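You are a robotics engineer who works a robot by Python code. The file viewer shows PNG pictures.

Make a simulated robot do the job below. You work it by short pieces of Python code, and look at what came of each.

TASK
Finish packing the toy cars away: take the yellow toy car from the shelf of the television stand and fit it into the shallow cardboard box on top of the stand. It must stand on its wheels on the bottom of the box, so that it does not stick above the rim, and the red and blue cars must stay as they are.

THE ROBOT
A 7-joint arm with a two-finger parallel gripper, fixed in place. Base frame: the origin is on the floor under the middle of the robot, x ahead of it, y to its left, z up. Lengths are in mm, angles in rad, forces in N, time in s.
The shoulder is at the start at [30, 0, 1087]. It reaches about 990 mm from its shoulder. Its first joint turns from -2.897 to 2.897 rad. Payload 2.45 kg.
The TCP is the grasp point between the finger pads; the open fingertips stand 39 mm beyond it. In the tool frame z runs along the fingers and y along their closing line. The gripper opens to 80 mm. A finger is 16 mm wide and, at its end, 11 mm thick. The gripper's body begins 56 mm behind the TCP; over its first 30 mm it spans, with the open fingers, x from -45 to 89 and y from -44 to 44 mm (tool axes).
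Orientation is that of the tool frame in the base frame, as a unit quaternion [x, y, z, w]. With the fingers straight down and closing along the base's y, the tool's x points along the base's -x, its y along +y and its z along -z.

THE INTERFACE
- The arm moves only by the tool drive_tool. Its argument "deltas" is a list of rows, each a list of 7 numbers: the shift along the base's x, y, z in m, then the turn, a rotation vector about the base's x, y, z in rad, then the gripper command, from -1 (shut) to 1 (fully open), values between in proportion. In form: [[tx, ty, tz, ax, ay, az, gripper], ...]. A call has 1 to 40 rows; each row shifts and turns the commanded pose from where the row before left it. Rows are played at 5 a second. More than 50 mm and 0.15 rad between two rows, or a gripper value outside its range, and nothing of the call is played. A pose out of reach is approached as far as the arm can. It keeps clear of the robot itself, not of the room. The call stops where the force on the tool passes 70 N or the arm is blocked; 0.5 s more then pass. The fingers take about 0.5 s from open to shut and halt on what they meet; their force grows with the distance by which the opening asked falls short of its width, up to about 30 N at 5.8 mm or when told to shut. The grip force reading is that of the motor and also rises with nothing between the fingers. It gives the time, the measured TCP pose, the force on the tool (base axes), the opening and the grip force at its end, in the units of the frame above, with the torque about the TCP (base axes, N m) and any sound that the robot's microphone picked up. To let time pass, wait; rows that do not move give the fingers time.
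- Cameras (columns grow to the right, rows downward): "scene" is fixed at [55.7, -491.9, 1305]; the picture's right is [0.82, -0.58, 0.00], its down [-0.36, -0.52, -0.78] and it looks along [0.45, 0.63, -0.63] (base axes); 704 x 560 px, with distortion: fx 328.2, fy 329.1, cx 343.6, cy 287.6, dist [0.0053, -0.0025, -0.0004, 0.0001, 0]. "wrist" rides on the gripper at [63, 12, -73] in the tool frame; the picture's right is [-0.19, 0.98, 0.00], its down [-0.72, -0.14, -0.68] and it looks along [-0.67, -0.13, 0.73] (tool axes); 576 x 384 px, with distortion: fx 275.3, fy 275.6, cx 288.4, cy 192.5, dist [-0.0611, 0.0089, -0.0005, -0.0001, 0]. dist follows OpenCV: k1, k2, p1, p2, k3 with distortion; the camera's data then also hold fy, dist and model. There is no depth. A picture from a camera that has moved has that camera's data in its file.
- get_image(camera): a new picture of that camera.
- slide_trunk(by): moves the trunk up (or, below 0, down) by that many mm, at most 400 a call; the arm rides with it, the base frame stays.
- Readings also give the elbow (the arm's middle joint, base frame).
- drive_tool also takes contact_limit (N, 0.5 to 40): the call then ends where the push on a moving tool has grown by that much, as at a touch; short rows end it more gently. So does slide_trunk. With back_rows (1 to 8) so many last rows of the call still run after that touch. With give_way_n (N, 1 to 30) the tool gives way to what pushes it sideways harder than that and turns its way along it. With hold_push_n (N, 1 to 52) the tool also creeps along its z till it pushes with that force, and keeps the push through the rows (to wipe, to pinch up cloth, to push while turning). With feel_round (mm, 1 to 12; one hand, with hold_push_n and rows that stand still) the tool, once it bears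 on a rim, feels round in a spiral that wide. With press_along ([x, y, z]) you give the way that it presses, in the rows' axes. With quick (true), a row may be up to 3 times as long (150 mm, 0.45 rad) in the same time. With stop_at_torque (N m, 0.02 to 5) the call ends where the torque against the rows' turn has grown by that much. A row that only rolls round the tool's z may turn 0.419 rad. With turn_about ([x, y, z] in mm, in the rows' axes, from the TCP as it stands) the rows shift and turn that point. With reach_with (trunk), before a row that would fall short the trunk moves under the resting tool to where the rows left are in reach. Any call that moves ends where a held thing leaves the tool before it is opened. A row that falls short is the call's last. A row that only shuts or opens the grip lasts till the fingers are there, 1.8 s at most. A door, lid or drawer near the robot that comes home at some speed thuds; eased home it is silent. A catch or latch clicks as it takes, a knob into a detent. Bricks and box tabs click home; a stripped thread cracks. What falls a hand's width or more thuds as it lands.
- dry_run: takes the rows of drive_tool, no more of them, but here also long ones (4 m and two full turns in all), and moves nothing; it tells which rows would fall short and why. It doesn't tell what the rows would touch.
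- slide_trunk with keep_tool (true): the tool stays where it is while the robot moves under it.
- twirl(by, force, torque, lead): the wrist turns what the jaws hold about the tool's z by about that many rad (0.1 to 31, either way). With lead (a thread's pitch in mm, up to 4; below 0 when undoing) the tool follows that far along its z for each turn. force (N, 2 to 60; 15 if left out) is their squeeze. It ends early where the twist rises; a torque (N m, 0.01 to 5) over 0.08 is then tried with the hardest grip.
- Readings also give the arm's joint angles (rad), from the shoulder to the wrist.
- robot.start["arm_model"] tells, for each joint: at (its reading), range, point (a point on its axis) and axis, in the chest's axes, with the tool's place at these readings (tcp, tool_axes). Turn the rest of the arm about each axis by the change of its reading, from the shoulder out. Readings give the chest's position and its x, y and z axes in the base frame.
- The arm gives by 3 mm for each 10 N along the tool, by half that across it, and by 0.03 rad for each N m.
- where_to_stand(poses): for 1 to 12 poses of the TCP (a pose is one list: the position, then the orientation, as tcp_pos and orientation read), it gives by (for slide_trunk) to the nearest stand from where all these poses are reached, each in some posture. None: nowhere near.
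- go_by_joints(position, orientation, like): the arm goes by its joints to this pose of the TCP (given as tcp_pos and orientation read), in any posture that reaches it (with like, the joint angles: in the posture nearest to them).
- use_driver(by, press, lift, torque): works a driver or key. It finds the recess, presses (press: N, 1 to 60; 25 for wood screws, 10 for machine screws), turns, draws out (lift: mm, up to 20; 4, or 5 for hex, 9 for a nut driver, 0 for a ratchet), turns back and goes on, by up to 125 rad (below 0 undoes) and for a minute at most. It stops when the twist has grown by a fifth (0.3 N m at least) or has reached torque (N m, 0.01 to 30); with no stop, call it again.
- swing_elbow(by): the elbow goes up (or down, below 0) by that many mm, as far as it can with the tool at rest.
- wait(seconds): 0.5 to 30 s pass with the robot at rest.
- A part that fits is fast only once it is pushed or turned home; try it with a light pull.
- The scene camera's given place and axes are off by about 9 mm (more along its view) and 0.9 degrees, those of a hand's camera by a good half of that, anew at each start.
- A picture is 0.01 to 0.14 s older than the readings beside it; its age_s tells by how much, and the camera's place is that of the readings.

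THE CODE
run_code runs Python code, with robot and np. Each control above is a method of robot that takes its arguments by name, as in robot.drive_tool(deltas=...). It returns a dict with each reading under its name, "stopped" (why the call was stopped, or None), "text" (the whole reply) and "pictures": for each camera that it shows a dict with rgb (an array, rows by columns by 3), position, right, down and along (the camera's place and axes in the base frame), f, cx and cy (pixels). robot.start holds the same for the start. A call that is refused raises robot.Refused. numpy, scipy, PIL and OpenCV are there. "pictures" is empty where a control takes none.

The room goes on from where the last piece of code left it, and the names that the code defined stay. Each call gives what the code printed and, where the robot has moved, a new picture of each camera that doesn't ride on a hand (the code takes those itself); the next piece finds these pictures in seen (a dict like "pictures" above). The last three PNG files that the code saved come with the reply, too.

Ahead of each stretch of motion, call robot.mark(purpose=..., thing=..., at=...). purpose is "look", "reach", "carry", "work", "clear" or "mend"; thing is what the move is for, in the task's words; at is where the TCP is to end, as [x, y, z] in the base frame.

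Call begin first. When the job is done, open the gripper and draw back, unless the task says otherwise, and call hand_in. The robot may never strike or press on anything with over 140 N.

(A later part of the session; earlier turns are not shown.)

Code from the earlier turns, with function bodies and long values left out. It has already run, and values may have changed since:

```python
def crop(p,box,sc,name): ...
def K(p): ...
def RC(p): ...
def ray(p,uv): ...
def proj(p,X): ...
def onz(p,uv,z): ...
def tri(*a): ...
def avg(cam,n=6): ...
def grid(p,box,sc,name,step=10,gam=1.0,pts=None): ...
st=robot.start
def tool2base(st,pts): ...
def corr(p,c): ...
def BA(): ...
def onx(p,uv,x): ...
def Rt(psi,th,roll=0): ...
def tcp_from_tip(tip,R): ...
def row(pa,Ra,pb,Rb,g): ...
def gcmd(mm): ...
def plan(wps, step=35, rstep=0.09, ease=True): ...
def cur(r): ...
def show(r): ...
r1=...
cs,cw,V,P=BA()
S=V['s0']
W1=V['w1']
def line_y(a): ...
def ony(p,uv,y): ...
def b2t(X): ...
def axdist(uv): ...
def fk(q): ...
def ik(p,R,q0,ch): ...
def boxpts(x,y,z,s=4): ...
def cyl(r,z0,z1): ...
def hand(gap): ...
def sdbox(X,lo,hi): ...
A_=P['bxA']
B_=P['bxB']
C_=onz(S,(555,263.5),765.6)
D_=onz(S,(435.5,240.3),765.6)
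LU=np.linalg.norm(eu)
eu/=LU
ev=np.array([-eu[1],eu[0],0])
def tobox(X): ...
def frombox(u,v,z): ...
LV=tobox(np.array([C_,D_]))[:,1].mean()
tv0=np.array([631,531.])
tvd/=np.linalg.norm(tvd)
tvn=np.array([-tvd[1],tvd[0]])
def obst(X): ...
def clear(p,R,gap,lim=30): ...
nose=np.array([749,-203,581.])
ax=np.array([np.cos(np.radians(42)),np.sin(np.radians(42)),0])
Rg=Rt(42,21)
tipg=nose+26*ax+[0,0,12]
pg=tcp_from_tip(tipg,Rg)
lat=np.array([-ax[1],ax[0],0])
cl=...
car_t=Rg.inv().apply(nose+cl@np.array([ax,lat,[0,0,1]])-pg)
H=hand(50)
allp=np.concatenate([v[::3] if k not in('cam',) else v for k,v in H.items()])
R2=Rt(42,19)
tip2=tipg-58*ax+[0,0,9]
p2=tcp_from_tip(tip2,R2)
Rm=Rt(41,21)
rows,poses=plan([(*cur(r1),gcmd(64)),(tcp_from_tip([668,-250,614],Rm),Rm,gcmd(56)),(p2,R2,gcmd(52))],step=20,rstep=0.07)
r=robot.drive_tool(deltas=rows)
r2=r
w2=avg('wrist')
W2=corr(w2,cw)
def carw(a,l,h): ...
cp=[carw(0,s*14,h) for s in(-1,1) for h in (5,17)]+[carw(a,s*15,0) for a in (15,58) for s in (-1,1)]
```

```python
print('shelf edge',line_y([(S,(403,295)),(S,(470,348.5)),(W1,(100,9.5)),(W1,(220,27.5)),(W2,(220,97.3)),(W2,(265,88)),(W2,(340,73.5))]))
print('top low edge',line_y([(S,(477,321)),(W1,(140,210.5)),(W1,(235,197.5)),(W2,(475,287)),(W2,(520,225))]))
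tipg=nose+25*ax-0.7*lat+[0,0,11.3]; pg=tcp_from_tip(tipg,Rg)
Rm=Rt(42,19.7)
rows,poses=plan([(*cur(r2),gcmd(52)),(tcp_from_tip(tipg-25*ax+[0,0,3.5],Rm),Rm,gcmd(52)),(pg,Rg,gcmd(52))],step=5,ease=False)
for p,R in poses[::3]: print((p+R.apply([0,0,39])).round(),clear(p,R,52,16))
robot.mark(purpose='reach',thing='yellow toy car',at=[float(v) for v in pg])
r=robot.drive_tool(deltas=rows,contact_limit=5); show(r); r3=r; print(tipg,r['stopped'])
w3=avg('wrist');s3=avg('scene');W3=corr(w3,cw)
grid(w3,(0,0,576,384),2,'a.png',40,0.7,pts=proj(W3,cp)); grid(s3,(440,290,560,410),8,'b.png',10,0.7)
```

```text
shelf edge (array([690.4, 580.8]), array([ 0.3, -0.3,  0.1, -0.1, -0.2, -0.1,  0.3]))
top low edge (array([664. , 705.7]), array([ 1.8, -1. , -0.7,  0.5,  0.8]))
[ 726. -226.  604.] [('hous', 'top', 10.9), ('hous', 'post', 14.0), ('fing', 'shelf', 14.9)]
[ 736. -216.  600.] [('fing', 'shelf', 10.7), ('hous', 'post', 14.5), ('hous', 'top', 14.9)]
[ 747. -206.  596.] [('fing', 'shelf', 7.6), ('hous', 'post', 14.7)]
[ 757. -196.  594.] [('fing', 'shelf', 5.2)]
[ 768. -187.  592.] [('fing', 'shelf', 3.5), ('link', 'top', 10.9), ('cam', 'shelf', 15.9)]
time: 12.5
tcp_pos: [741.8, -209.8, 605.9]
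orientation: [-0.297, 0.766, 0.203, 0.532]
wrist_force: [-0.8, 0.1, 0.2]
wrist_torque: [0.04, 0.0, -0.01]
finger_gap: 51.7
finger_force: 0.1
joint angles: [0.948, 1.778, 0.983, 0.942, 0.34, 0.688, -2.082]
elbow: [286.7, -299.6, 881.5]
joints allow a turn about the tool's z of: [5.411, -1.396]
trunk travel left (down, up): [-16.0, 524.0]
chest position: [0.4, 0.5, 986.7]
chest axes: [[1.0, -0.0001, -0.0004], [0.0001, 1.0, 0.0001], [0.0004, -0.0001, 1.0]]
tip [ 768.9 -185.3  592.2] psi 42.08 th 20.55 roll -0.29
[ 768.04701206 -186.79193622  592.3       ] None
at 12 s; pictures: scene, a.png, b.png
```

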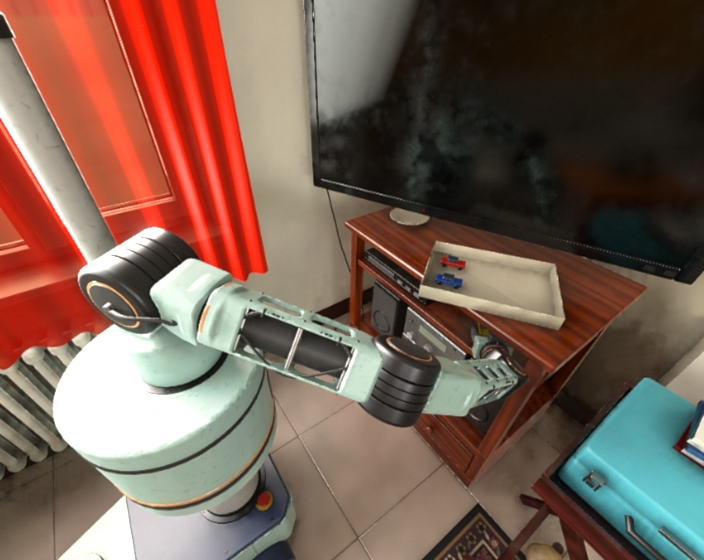

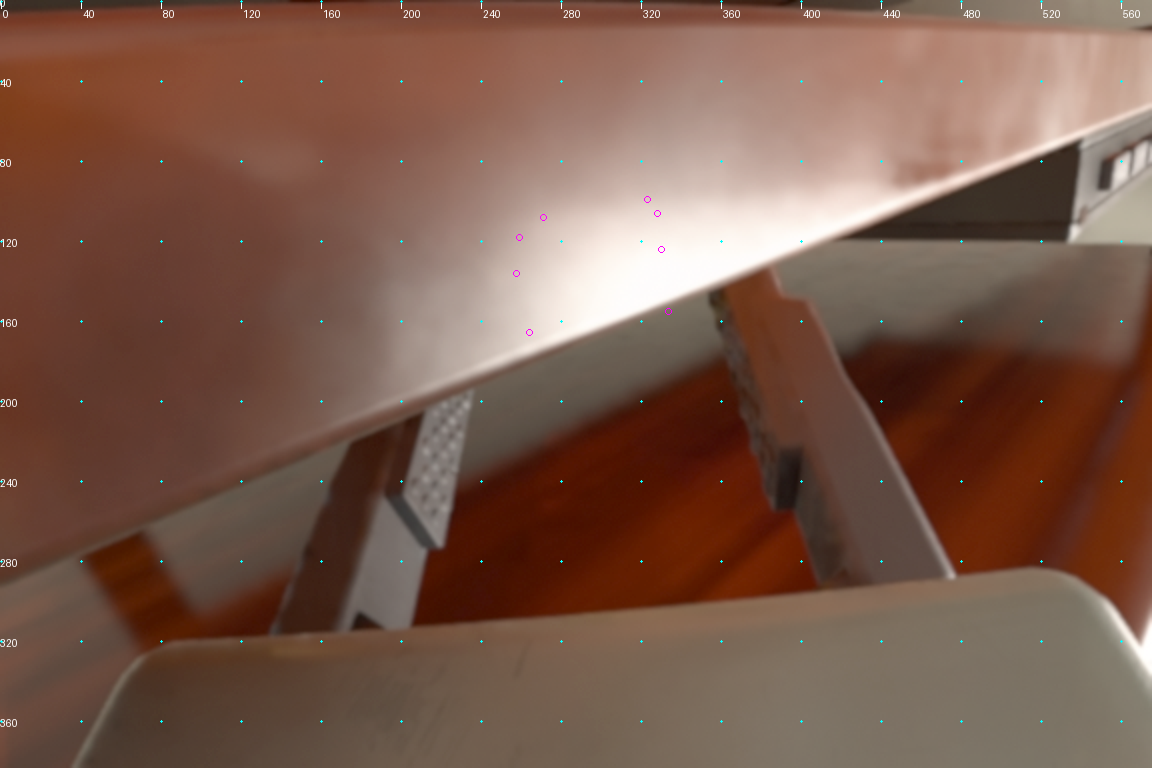

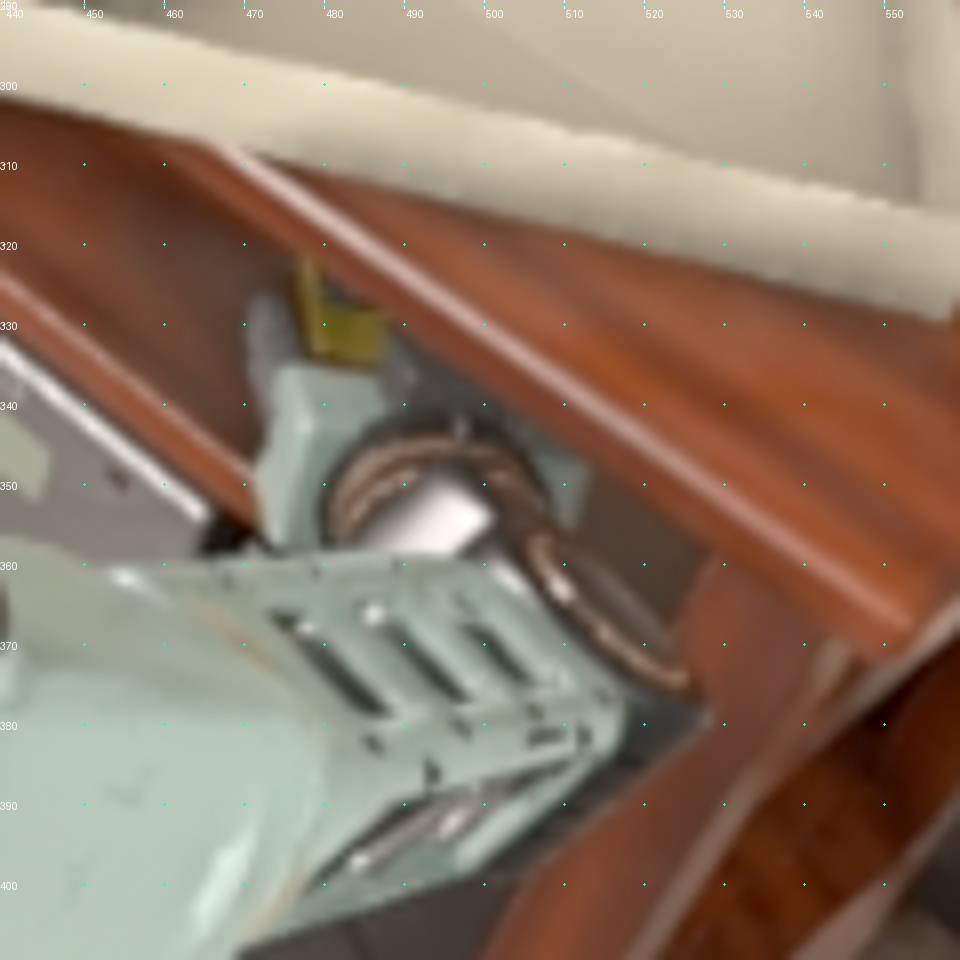

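```python
r=robot.drive_tool(deltas=[[0,0,0,0,0,0,gcmd(38)],[0,0,0,0,0,0,gcmd(24)],[0,0,0,0,0,0,gcmd(24)]]); show(r); r4=r
s4=avg('scene'); grid(s4,(460,305,520,365),14,'b.png',10,0.7)
```

```text
time: 13.6
tcp_pos: [741.3, -209.2, 607.2]
orientation: [-0.298, 0.767, 0.202, 0.53]
wrist_force: [-0.4, 0.0, -0.1]
mean force: [-0.08, -0.14, -0.14]
wrist_torque: [-0.01, -0.04, 0.01]
finger_gap: 33.9
finger_force: 27.1
joint angles: [0.946, 1.775, 0.983, 0.946, 0.339, 0.682, -2.08]
elbow: [286.3, -299.1, 884.1]
joints allow a turn about the tool's z of: [5.411, -1.396]
trunk travel left (down, up): [-16.0, 524.0]
chest position: [0.4, 0.5, 986.7]
chest axes: [[1.0, -0.0001, -0.0004], [0.0001, 1.0, 0.0001], [0.0004, -0.0001, 1.0]]
tip [ 768.3 -184.8  593.3] psi 42.1 th 20.84 roll -0.34
at 14 s; pictures: scene, b.png
```

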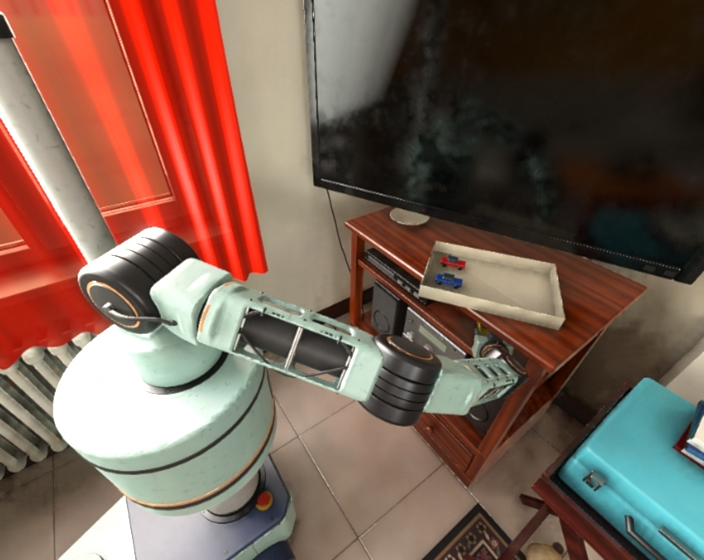

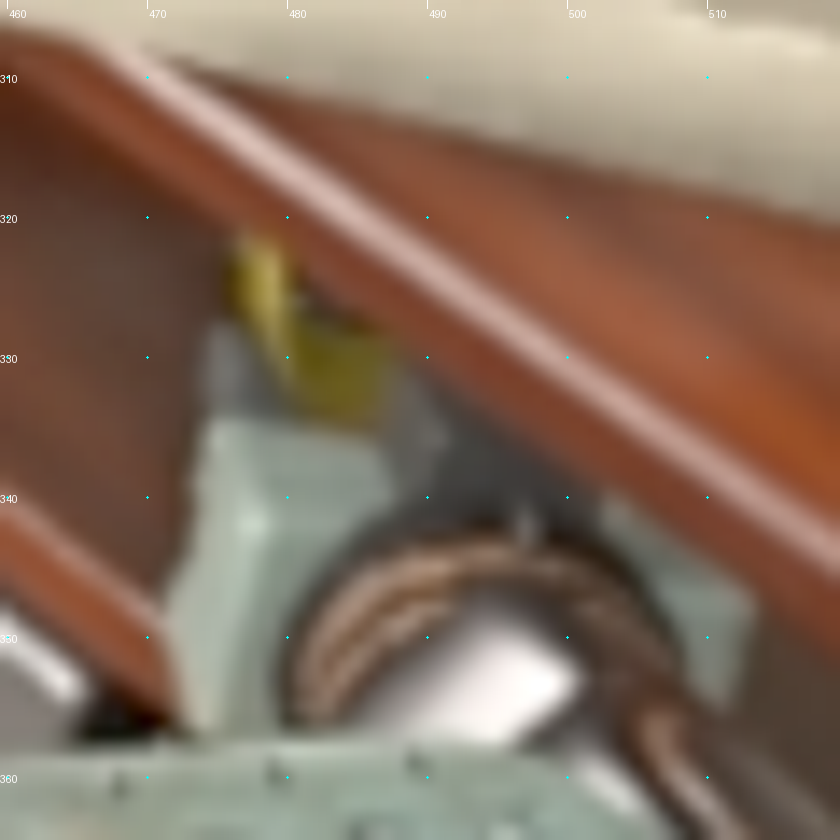

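```python
G=gcmd(24)
p4,R4=cur(r4); tip4=p4+R4.apply([0,0,39])
car_t=R4.inv().apply(nose+(cl*[1,1.15,1])@np.array([ax,lat,[0,0,1]])-p4)
def clearc(p,R,lim=25,gap=34):
    out=clear(p,R,gap,lim)
    for o,d in obst(p+R.apply(car_t)).items():
        if d.min()<lim: out.append(('car',o,round(float(d.min()),1)))
    return sorted(out,key=lambda a:a[2])
Ra=Rt(42,18.5); R5=Rt(39,19); p5=tcp_from_tip([705,-215,603],R5)
rows,poses=plan([(p4,R4,G),(tcp_from_tip(tip4+[-6,-3,6],Ra),Ra,G),(p5,R5,G)],step=14,rstep=0.04)
for p,R in poses: print((p+R.apply([0,0,39])).round(),clearc(p,R,16))
robot.mark(purpose='carry',thing='yellow toy car',at=[float(v) for v in p5])
r=robot.drive_tool(deltas=rows); show(r); r5=r
w5=avg('wrist');W5=corr(w5,cw)
cp_t=R4.inv().apply(np.array(cp)-p4)
grid(w5,(0,0,576,384),2,'a.png',40,0.7);grid(w5,(220,80,380,200),7,'b.png',10,0.7,pts=proj(W5,tool2base(r5,cp_t)))
```

```text
[ 768. -185.  593.] [('car', 'shelf', -0.3), ('fing', 'shelf', 4.4), ('link', 'top', 10.3), ('cam', 'shelf', 15.1)]
[ 767. -185.  595.] [('car', 'shelf', 0.9), ('fing', 'shelf', 5.7), ('link', 'top', 10.8), ('cam', 'shelf', 15.9)]
[ 765. -187.  598.] [('car', 'shelf', 3.8), ('fing', 'shelf', 8.9), ('link', 'top', 12.6)]
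[ 759. -190.  600.] [('car', 'shelf', 5.8), ('fing', 'shelf', 11.1)]
[ 751. -194.  601.] [('car', 'shelf', 7.0), ('fing', 'shelf', 12.3), ('hous', 'top', 15.1)]
[ 741. -199.  602.] [('car', 'shelf', 7.9), ('fing', 'shelf', 13.2), ('hous', 'top', 14.1)]
[ 729. -204.  603.] [('car', 'shelf', 8.5), ('hous', 'top', 13.3), ('fing', 'shelf', 13.8)]
[ 717. -210.  603.] [('car', 'shelf', 8.8), ('fing', 'shelf', 14.1)]
[ 709. -213.  603.] [('car', 'shelf', 8.9), ('fing', 'shelf', 14.1)]
[ 705. -215.  603.] [('car', 'shelf', 8.9), ('fing', 'shelf', 14.1)]
time: 15.8
tcp_pos: [675.6, -238.5, 614.1]
orientation: [-0.27, 0.766, 0.196, 0.549]
wrist_force: [0.0, -1.2, -0.8]
wrist_torque: [-0.03, 0.0, 0.01]
finger_gap: 33.9
finger_force: 27.7
joint angles: [1.171, 1.759, 1.0, 1.218, 0.342, 0.583, -2.168]
elbow: [213.7, -350.0, 892.3]
joints allow a turn about the tool's z of: [5.585, -1.396]
trunk travel left (down, up): [-16.0, 524.0]
chest position: [0.3, 0.5, 986.7]
chest axes: [[1.0, -0.0001, -0.0003], [0.0001, 1.0, 0.0002], [0.0003, -0.0002, 1.0]]
tip [ 704.3 -215.2  601.6] psi 39.06 th 18.66 roll 0.22
at 16 s; pictures: scene, a.png, b.png
```

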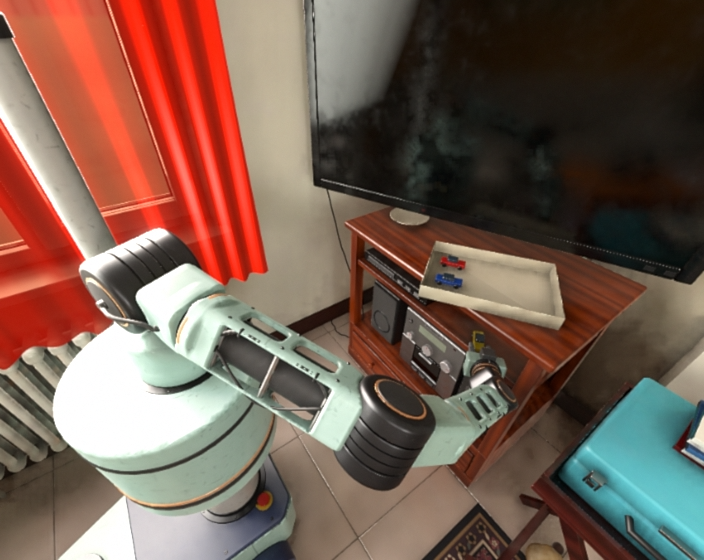

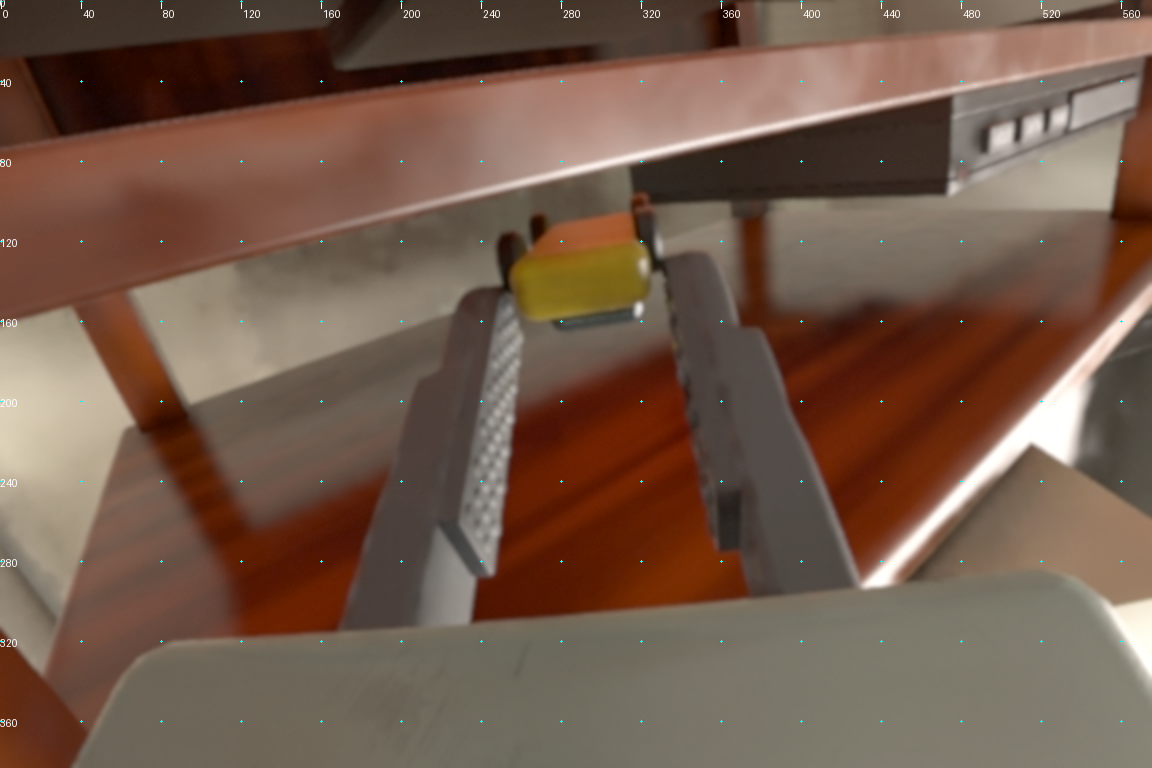

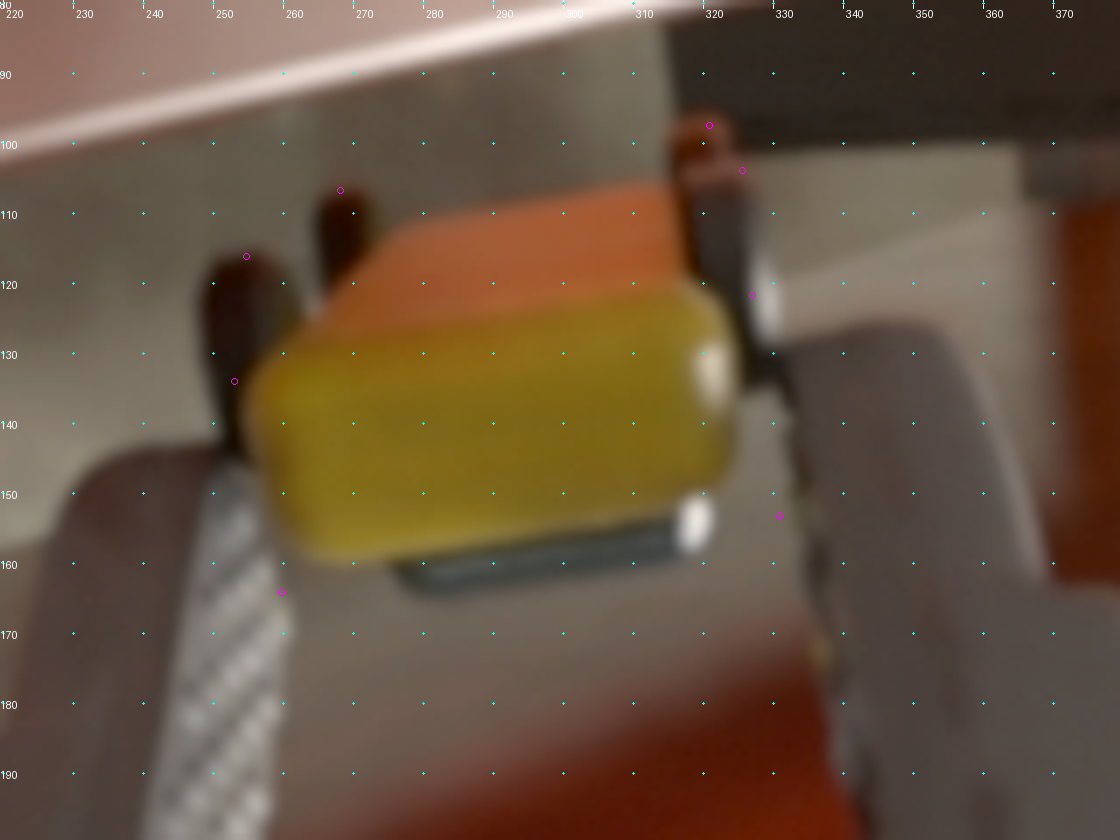

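```python
def tray(Wc,r,uv):
    o,d=ray(Wc,uv);p,R=cur(r);return R.inv().apply(o-p),R.inv().apply(d)
def tool_onx(Wc,r,uv,x):
    o,d=tray(Wc,r,uv);return (o+d*(x-o[0])/d[0]).round(1)
for n,Wc,rr,uvs in [(80,V['w0'],st,[(207,133.5),(380,102),(169,230),(432,193)]),(66,W1,r1,[(218,136.5),(366,110),(182,237),(412,207)]),(52,W2,r2,[(231,138.5),(353,114),(199,247),(390,224)]),(34,W5,r5,[(252,143),(330,129),(226,260),(361,244)])]:
    print(n,[tool_onx(Wc,rr,uv,8).tolist() for uv in uvs])
print('wheel centre in tool',R4.inv().apply(carw(15,0,6.5)-p4),'nose',R4.inv().apply(carw(0,0,11)-p4))
s5=avg('scene'); grid(s5,(455,315,515,375),14,'a.png',10,0.7)
grid(w5,(200,100,400,310),5,'b.png',10,0.6)
```

```text
80 [[8.0, -39.7, 37.4], [8.0, 40.2, 38.9], [8.0, -38.8, -20.8], [8.0, 40.7, -19.5]]
66 [[8.0, -35.4, 33.2], [8.0, 31.4, 34.3], [8.0, -35.4, -24.3], [8.0, 32.2, -23.7]]
52 [[8.0, -27.6, 29.0], [8.0, 26.0, 32.1], [8.0, -27.9, -28.6], [8.0, 25.4, -28.5]]
34 [[8.0, -18.1, 24.4], [8.0, 14.8, 25.1], [8.0, -19.7, -32.5], [8.0, 16.4, -32.3]]
wheel centre in tool [ 9.56519823 -0.52485071 30.2518803 ] nose [10.6967609  -0.49244822 14.63238876]
at 16 s; pictures: a.png, b.png
```

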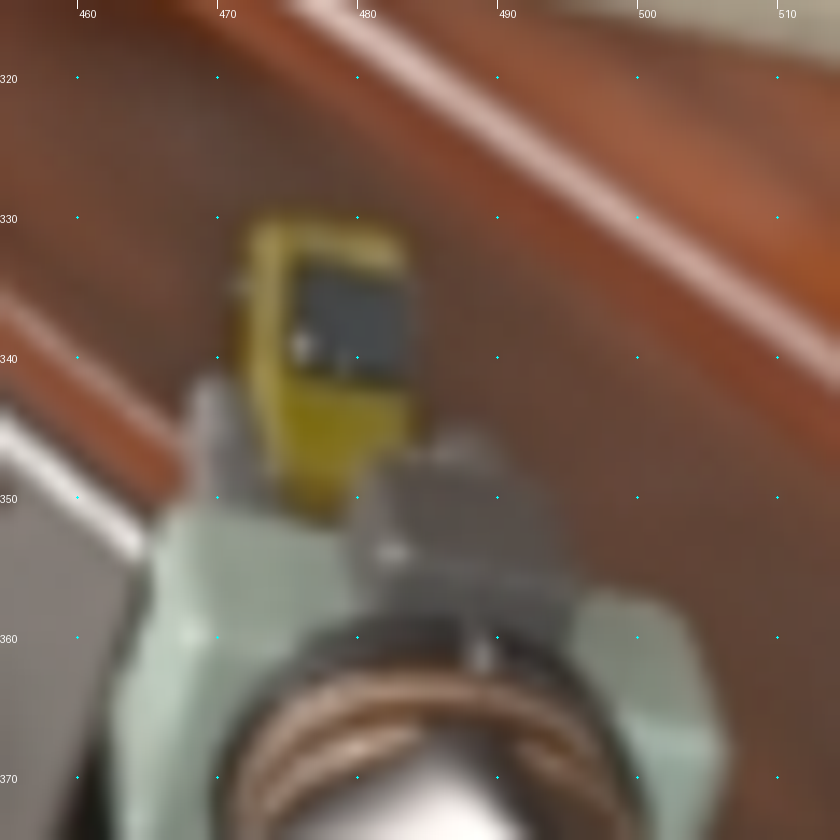

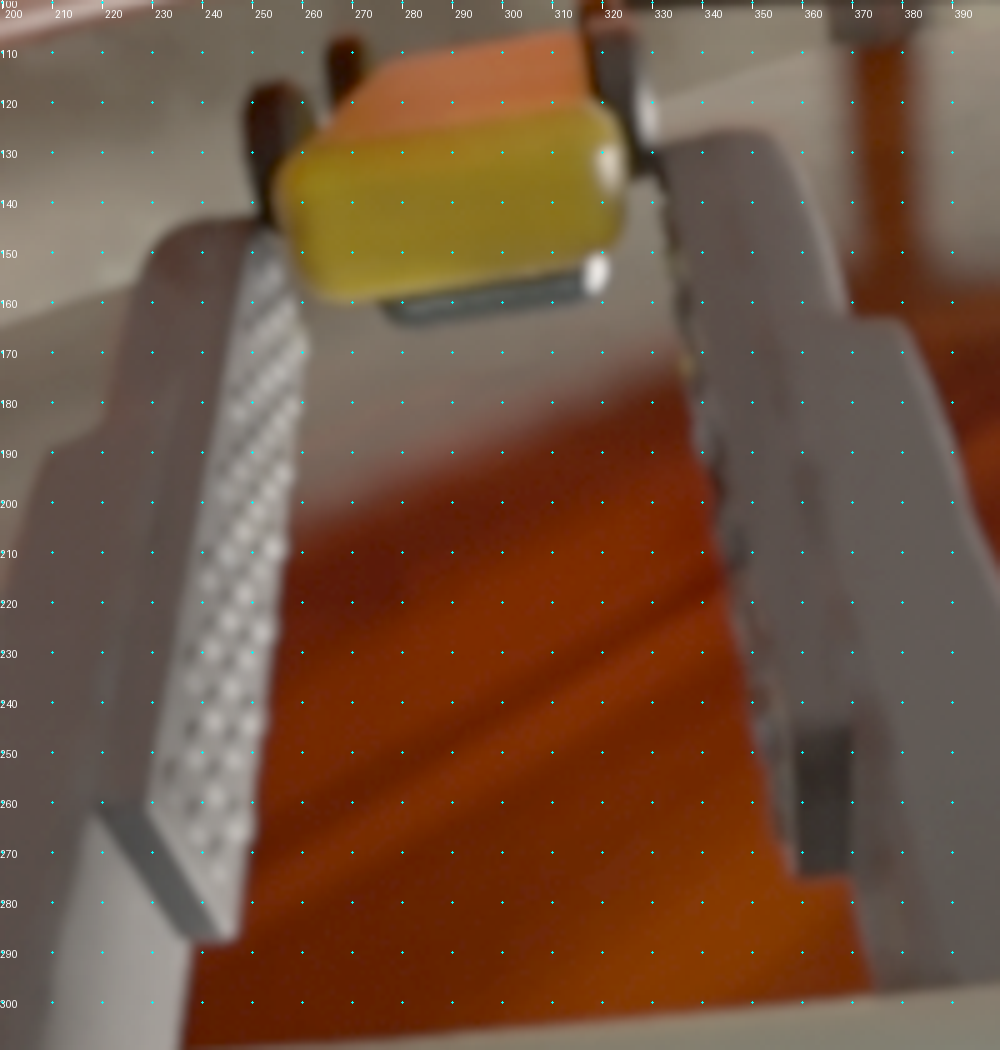

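```python
def tipz(gap): return float(np.interp(gap,[20,34,52,66,80],[22,25.5,30.3,34.4,39]))
hand0=hand
def hand(gap):
    h=hand0(gap); h['fing']=h['fing']-[0,0,39-tipz(gap)]
    h['hous']=np.r_[boxpts((-23,23),(-44,44),(-105,-56)),boxpts((-45,23),(-22,22),(-105,-56))]
    return h
axle_t=R4.inv().apply(carw(15,0,0)-p4); axle_t[1]=0
PSI=12
R6=Rt(PSI,20.84); axle=np.array([706,-226,581.]); p6=axle-R6.apply(axle_t)
ax2=np.array([np.cos(np.radians(PSI)),np.sin(np.radians(PSI)),0])
for th in (31,33,34,35,36):
    R7=Rt(PSI,th); p7=axle+(38-15)*ax2+[0,0,6]-R7.apply([8,0,tipz(29)])
    print(th,clear(p7,R7,46,25))
Rm=Rt(PSI,20)
rows,poses=plan([(*cur(r5),G),(axle+[0,0,5]-Rm.apply(axle_t),Rm,G)],step=8,rstep=0.06)
for p,R in poses: print((p+R.apply(axle_t)).round(),clearc(p,R,20))
robot.mark(purpose='mend',thing='yellow toy car',at=[float(v) for v in p6])
r=robot.drive_tool(deltas=rows); print(r['stopped'],r['tcp_pos'],r['finger_gap'])
if r['stopped'] is None:
    rows,_=plan([(*cur(r),G),(p6-[0,0,0.5],R6,G)],step=1.8,ease=False)
    r=robot.drive_tool(deltas=rows,contact_limit=2.5)
show(r); r6=r; print(tool2base(r6,axle_t))
w6=avg('wrist');W6=corr(w6,cw)
grid(w6,(0,0,576,384),2,'a.png',40,0.7);grid(w6,(220,80,380,200),7,'b.png',10,0.7,pts=proj(W6,tool2base(r6,cp_t)))
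```

```text
31 [('fing', 'shelf', 3.4), ('hous', 'top', 12.2)]
33 [('fing', 'shelf', 3.3), ('hous', 'top', 8.2), ('ring', 'top', 24.0)]
34 [('fing', 'shelf', 3.2), ('hous', 'top', 6.0), ('ring', 'top', 21.7)]
35 [('fing', 'shelf', 3.1), ('hous', 'top', 3.7), ('ring', 'top', 19.4)]
36 [('hous', 'top', 1.6), ('fing', 'shelf', 3.1), ('ring', 'top', 17.0)]
[ 696. -222.  589.] [('car', 'shelf', 7.4), ('fing', 'shelf', 16.9)]
[ 696. -222.  589.] [('car', 'shelf', 7.3), ('fing', 'shelf', 16.9)]
[ 697. -222.  589.] [('car', 'shelf', 7.1), ('fing', 'shelf', 16.7)]
[ 698. -223.  588.] [('car', 'shelf', 6.8), ('fing', 'shelf', 16.4)]
[ 700. -223.  588.] [('car', 'shelf', 6.5), ('fing', 'shelf', 16.1)]
[ 701. -224.  588.] [('car', 'shelf', 6.1), ('fing', 'shelf', 15.7)]
[ 702. -224.  587.] [('car', 'shelf', 5.8), ('fing', 'shelf', 15.4)]
[ 703. -225.  587.] [('car', 'shelf', 5.5), ('fing', 'shelf', 15.1)]
[ 704. -225.  587.] [('car', 'shelf', 5.1), ('fing', 'shelf', 14.8)]
[ 705. -226.  586.] [('car', 'shelf', 4.8), ('fing', 'shelf', 14.5)]
[ 706. -226.  586.] [('car', 'shelf', 4.7), ('fing', 'shelf', 14.4)]
[ 706. -226.  586.] [('car', 'shelf', 4.6), ('fing', 'shelf', 14.3)]
None [681.2, -230.8, 611.7] 33.9
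time: 19.9
tcp_pos: [681.7, -231.4, 607.6]
orientation: [-0.084, 0.819, 0.06, 0.564]
wrist_force: [0.3, 0.6, 0.0]
wrist_torque: [-0.01, 0.02, 0.04]
finger_gap: 33.9
finger_force: 27.0
joint angles: [1.353, 2.025, 1.286, 1.525, 0.325, -0.127, -2.32]
elbow: [147.2, -342.1, 799.4]
joints allow a turn about the tool's z of: [5.585, -4.363]
trunk travel left (down, up): [-16.0, 524.0]
chest position: [0.3, 0.5, 986.7]
chest axes: [[1.0, -0.0001, -0.0003], [0.0001, 1.0, 0.0001], [0.0003, -0.0001, 1.0]]
tip [ 717.4 -223.9  593.7] psi 11.93 th 20.87 roll 0.2
[ 706.00637049 -226.20484408  581.38417411]
at 20 s; pictures: scene, a.png, b.png
```

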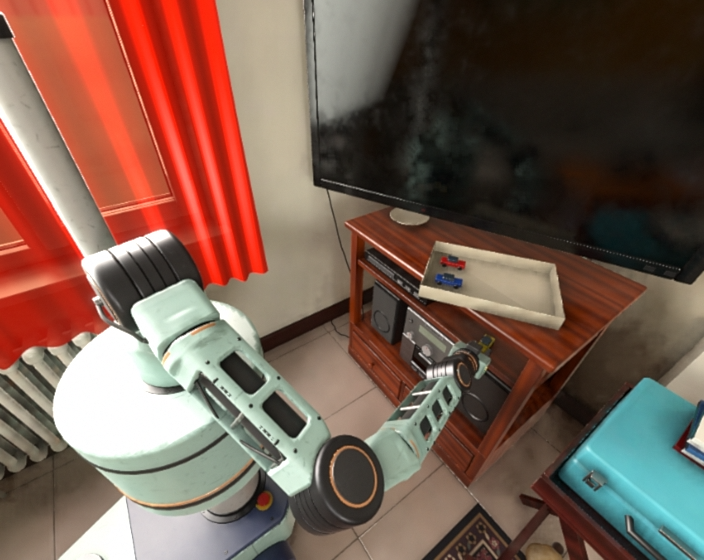

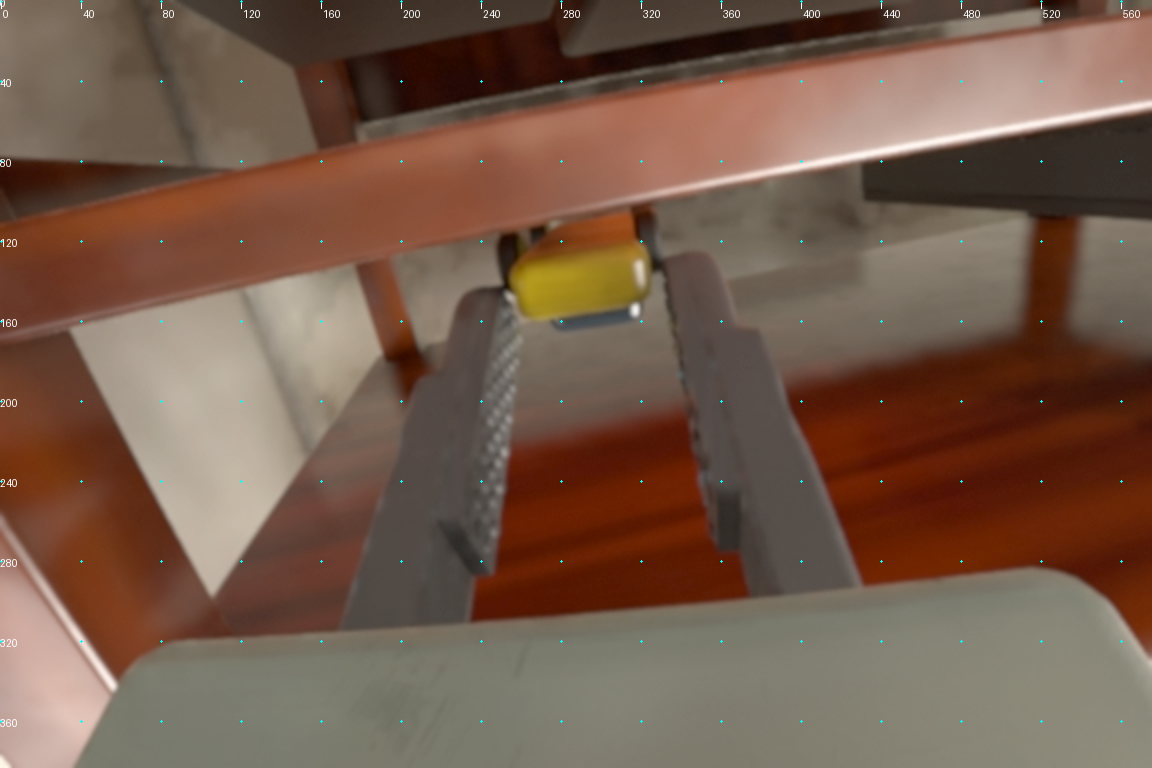

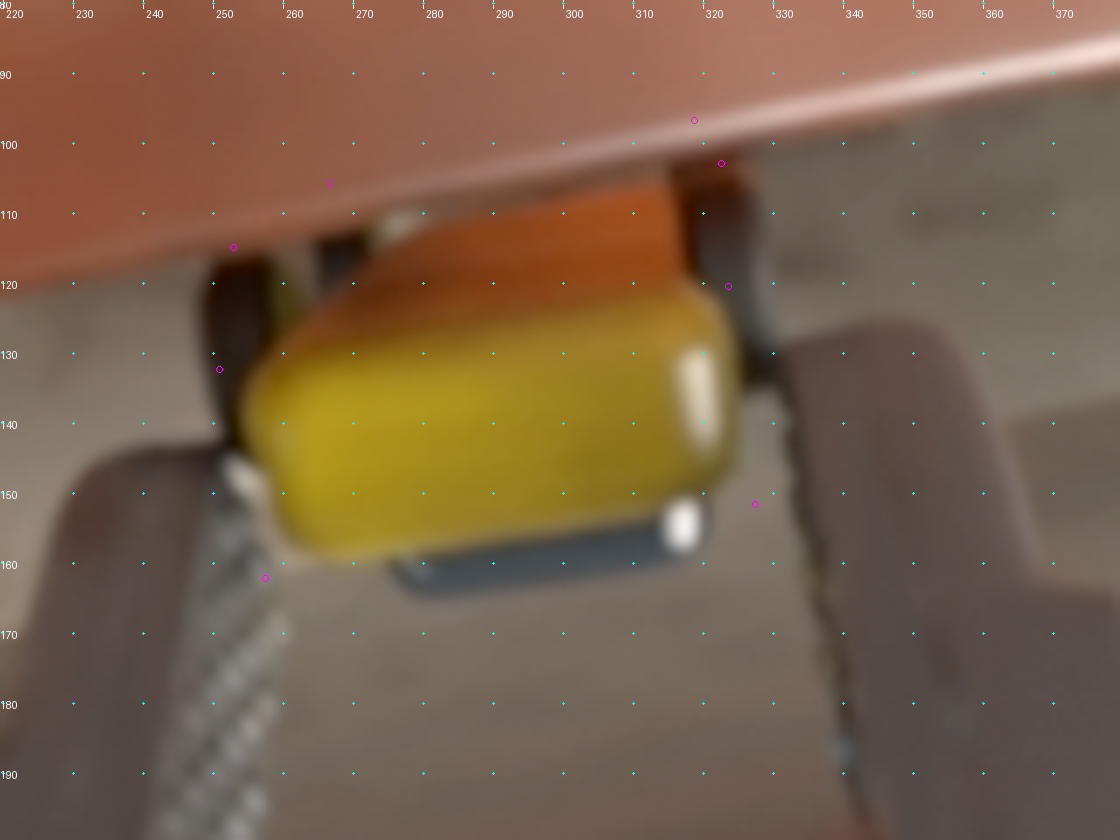

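```python
axle=tool2base(r6,axle_t); axle[2]=580.9
R7=Rt(PSI,33); p7=axle+(37.5-15)*ax2+[0,0,6.5]-R7.apply([8,0,tipz(26.5)])
O=gcmd(48)
pa,Ra=cur(r6); Rm=Rt(PSI,27); c0=pa+Ra.apply([8,0,29]); c1=p7+R7.apply([8,0,29])
rows,poses=plan([(pa,Ra,O),((c0+c1)/2+[0,0,2]-Rm.apply([8,0,29]),Rm,O),(p7,R7,O)],step=4.5,rstep=0.03,ease=False)
for p,R in poses: print((p+R.apply([8,0,29])).round(),clear(p,R,48,20))
d=robot.dry_run(deltas=rows)['text'];print(d)
if 'every row is in reach' in d:
    robot.mark(purpose='mend',thing='yellow toy car',at=[float(v) for v in p7])
    r=robot.drive_tool(deltas=[[0,0,0,0,0,0,O]]); print(r['finger_gap'],r['tcp_pos'])
    if r['finger_gap']>44:
        rows,poses=plan([(*cur(r),O),((c0+c1)/2+[0,0,2]-Rm.apply([8,0,29]),Rm,O),(p7,R7,O)],step=4.5,rstep=0.03,ease=False)
        r=robot.drive_tool(deltas=rows,contact_limit=4)
    show(r); r7=r; print(p7)
    w7=avg('wrist');W7=corr(w7,cw);s7=avg('scene')
    lat2=np.array([-ax2[1],ax2[0],0])
    def carw2(a,l,h): return axle+(a-15)*ax2+l*lat2+[0,0,h]
    cp2=[carw2(0,s*14,h) for s in(-1,1) for h in (5,16)]+[carw2(a,s*15,0) for a in (15,57) for s in (-1,1)]
    grid(w7,(200,80,400,260),6,'b.png',10,0.7,pts=proj(W7,cp2)); grid(s7,(460,320,520,380),14,'a.png',10,0.7)
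```

```text
[ 705. -226.  590.] [('fing', 'shelf', 8.3)]
[ 709. -226.  590.] [('fing', 'shelf', 8.5)]
[ 712. -225.  590.] [('fing', 'shelf', 8.5)]
[ 716. -224.  590.] [('fing', 'shelf', 8.2)]
[ 719. -223.  589.] [('fing', 'shelf', 7.7)]
[ 722. -223.  588.] [('fing', 'shelf', 7.0), ('hous', 'top', 19.2)]
[ 726. -222.  587.] [('fing', 'shelf', 5.9), ('hous', 'top', 15.4)]
[ 729. -221.  586.] [('fing', 'shelf', 4.6), ('hous', 'top', 11.7)]
[ 732. -221.  584.] [('fing', 'shelf', 3.0), ('hous', 'top', 8.1)]
every row is in reach
48.0 [682.0, -231.3, 607.3]
time: 22.9
tcp_pos: [713.3, -223.7, 605.9]
orientation: [-0.091, 0.873, 0.05, 0.476]
wrist_force: [-0.8, -0.3, 0.9]
wrist_torque: [0.04, 0.03, -0.01]
finger_gap: 48.0
finger_force: 0.0
joint angles: [1.161, 1.787, 1.143, 1.447, 0.593, -0.195, -2.264]
elbow: [220.9, -345.4, 883.4]
joints allow a turn about the tool's z of: [5.934, -4.538]
trunk travel left (down, up): [-16.0, 524.0]
chest position: [0.3, 0.5, 986.7]
chest axes: [[1.0, -0.0001, -0.0003], [0.0001, 1.0, 0.0001], [0.0003, -0.0001, 1.0]]
tip [ 745.4 -216.9  584.8] psi 11.95 th 32.79 roll 0.04
[ 712.89597278 -224.7404139   606.97646175]
at 23 s; pictures: scene, b.png, a.png
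```

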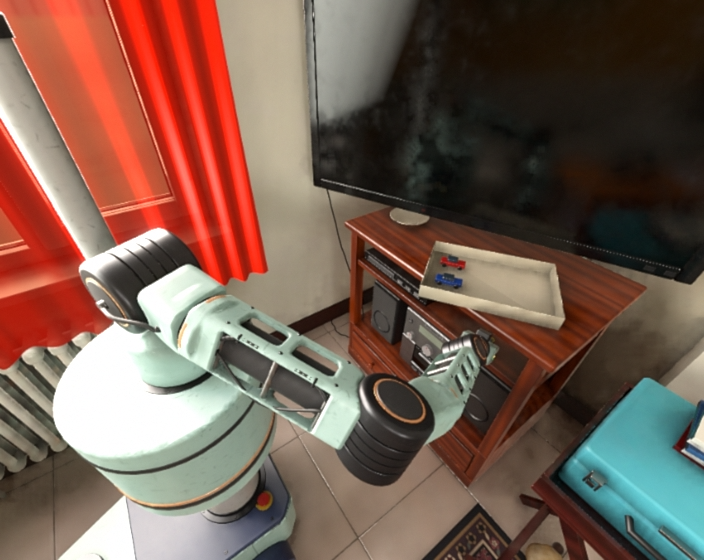

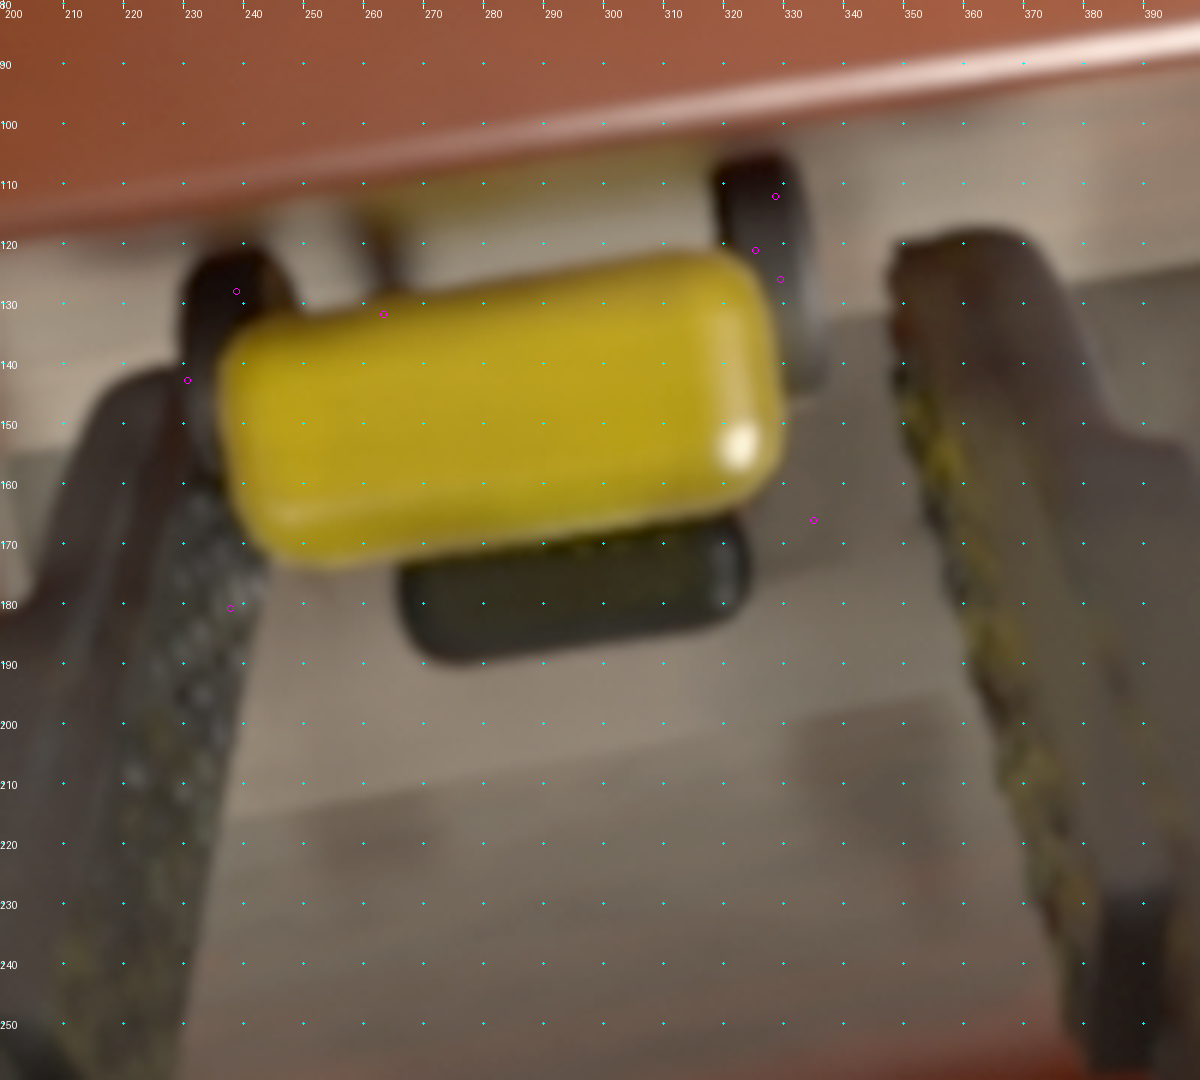

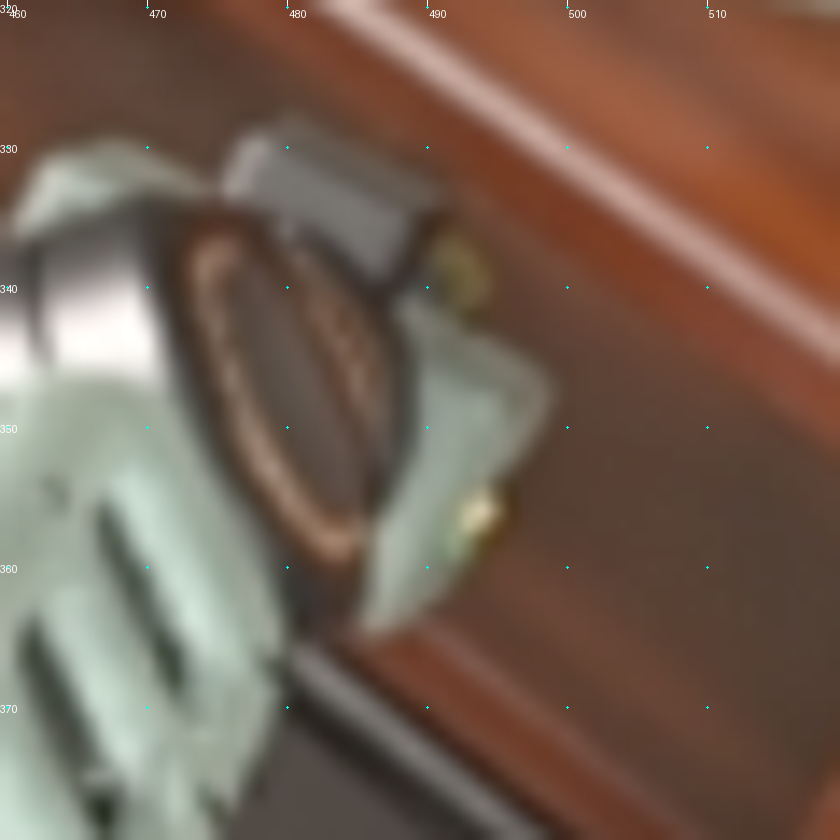

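```python
G=gcmd(18)
r=robot.drive_tool(deltas=[[0,-0.0005,-0.0005,0,0,0,gcmd(34)],[0,-0.0003,-0.001,0,0,0,G],[0,0,0,0,0,0,G]]); show(r); r8=r
w8=avg('wrist');grid(w8,(200,80,400,260),6,'a.png',10,0.7)
if 22<r['finger_gap']<30.5 and r['finger_force']>15:
    p8,R8=cur(r8); R9=Rt(10,32); c=np.array([8,0,24.])
    c8=p8+R8.apply(c); p9=c8+[-24,-4,14]-R9.apply(c); Rm=Rt(11.5,32)
    rows,poses=plan([(p8,R8,G),(c8+[-5,-1,5]-Rm.apply(c),Rm,G),(p9,R9,G)],step=12)
    for p,R in poses: print((p+R.apply(c)).round(),clear(p,R,27,20))
    robot.mark(purpose='carry',thing='yellow toy car',at=[float(v) for v in p9])
    r=robot.drive_tool(deltas=rows); show(r); r9=r
    w9=avg('wrist');grid(w9,(200,80,400,260),6,'b.png',10,0.7)
```

```text
time: 24.1
tcp_pos: [713.7, -225.4, 604.0]
orientation: [-0.092, 0.873, 0.049, 0.476]
wrist_force: [-0.6, 0.6, 3.8]
wrist_torque: [-0.06, 0.03, 0.02]
finger_gap: 28.1
finger_force: 26.5
joint angles: [1.159, 1.787, 1.141, 1.443, 0.592, -0.192, -2.264]
elbow: [222.3, -347.0, 884.5]
joints allow a turn about the tool's z of: [5.934, -4.538]
trunk travel left (down, up): [-16.0, 524.0]
chest position: [0.1, 0.6, 986.7]
chest axes: [[1.0, -0.0001, -0.0001], [0.0001, 1.0, 0.0], [0.0001, 0.0, 1.0]]
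tip [ 745.8 -218.6  582.9] psi 11.89 th 32.81 roll -0.12
[ 729. -222.  584.] [('fing', 'shelf', 3.1), ('hous', 'top', 10.3)]
[ 728. -222.  586.] [('fing', 'shelf', 4.5), ('hous', 'top', 10.4)]
[ 725. -223.  589.] [('fing', 'shelf', 7.8), ('hous', 'top', 10.6)]
[ 718. -224.  593.] [('hous', 'top', 10.9), ('fing', 'shelf', 11.7)]
[ 712. -225.  596.] [('hous', 'top', 12.0), ('fing', 'shelf', 15.0)]
[ 707. -226.  598.] [('hous', 'top', 13.1), ('fing', 'shelf', 16.6)]
[ 705. -226.  598.] [('hous', 'top', 13.9), ('fing', 'shelf', 17.1)]
time: 25.7
tcp_pos: [691.6, -228.7, 618.5]
orientation: [-0.077, 0.871, 0.046, 0.483]
wrist_force: [-0.3, 0.1, -0.9]
wrist_torque: [0.01, 0.03, 0.0]
finger_gap: 28.1
finger_force: 26.7
joint angles: [1.248, 1.815, 1.185, 1.55, 0.527, -0.264, -2.25]
elbow: [188.9, -359.0, 875.5]
joints allow a turn about the tool's z of: [5.76, -4.538]
trunk travel left (down, up): [-16.0, 524.0]
chest position: [0.3, 0.5, 986.7]
chest axes: [[1.0, -0.0001, -0.0003], [0.0001, 1.0, 0.0001], [0.0003, -0.0001, 1.0]]
tip [ 724.1 -222.7  597.9] psi 10.49 th 31.95 roll 0.33
at 26 s; pictures: scene, a.png, b.png
```

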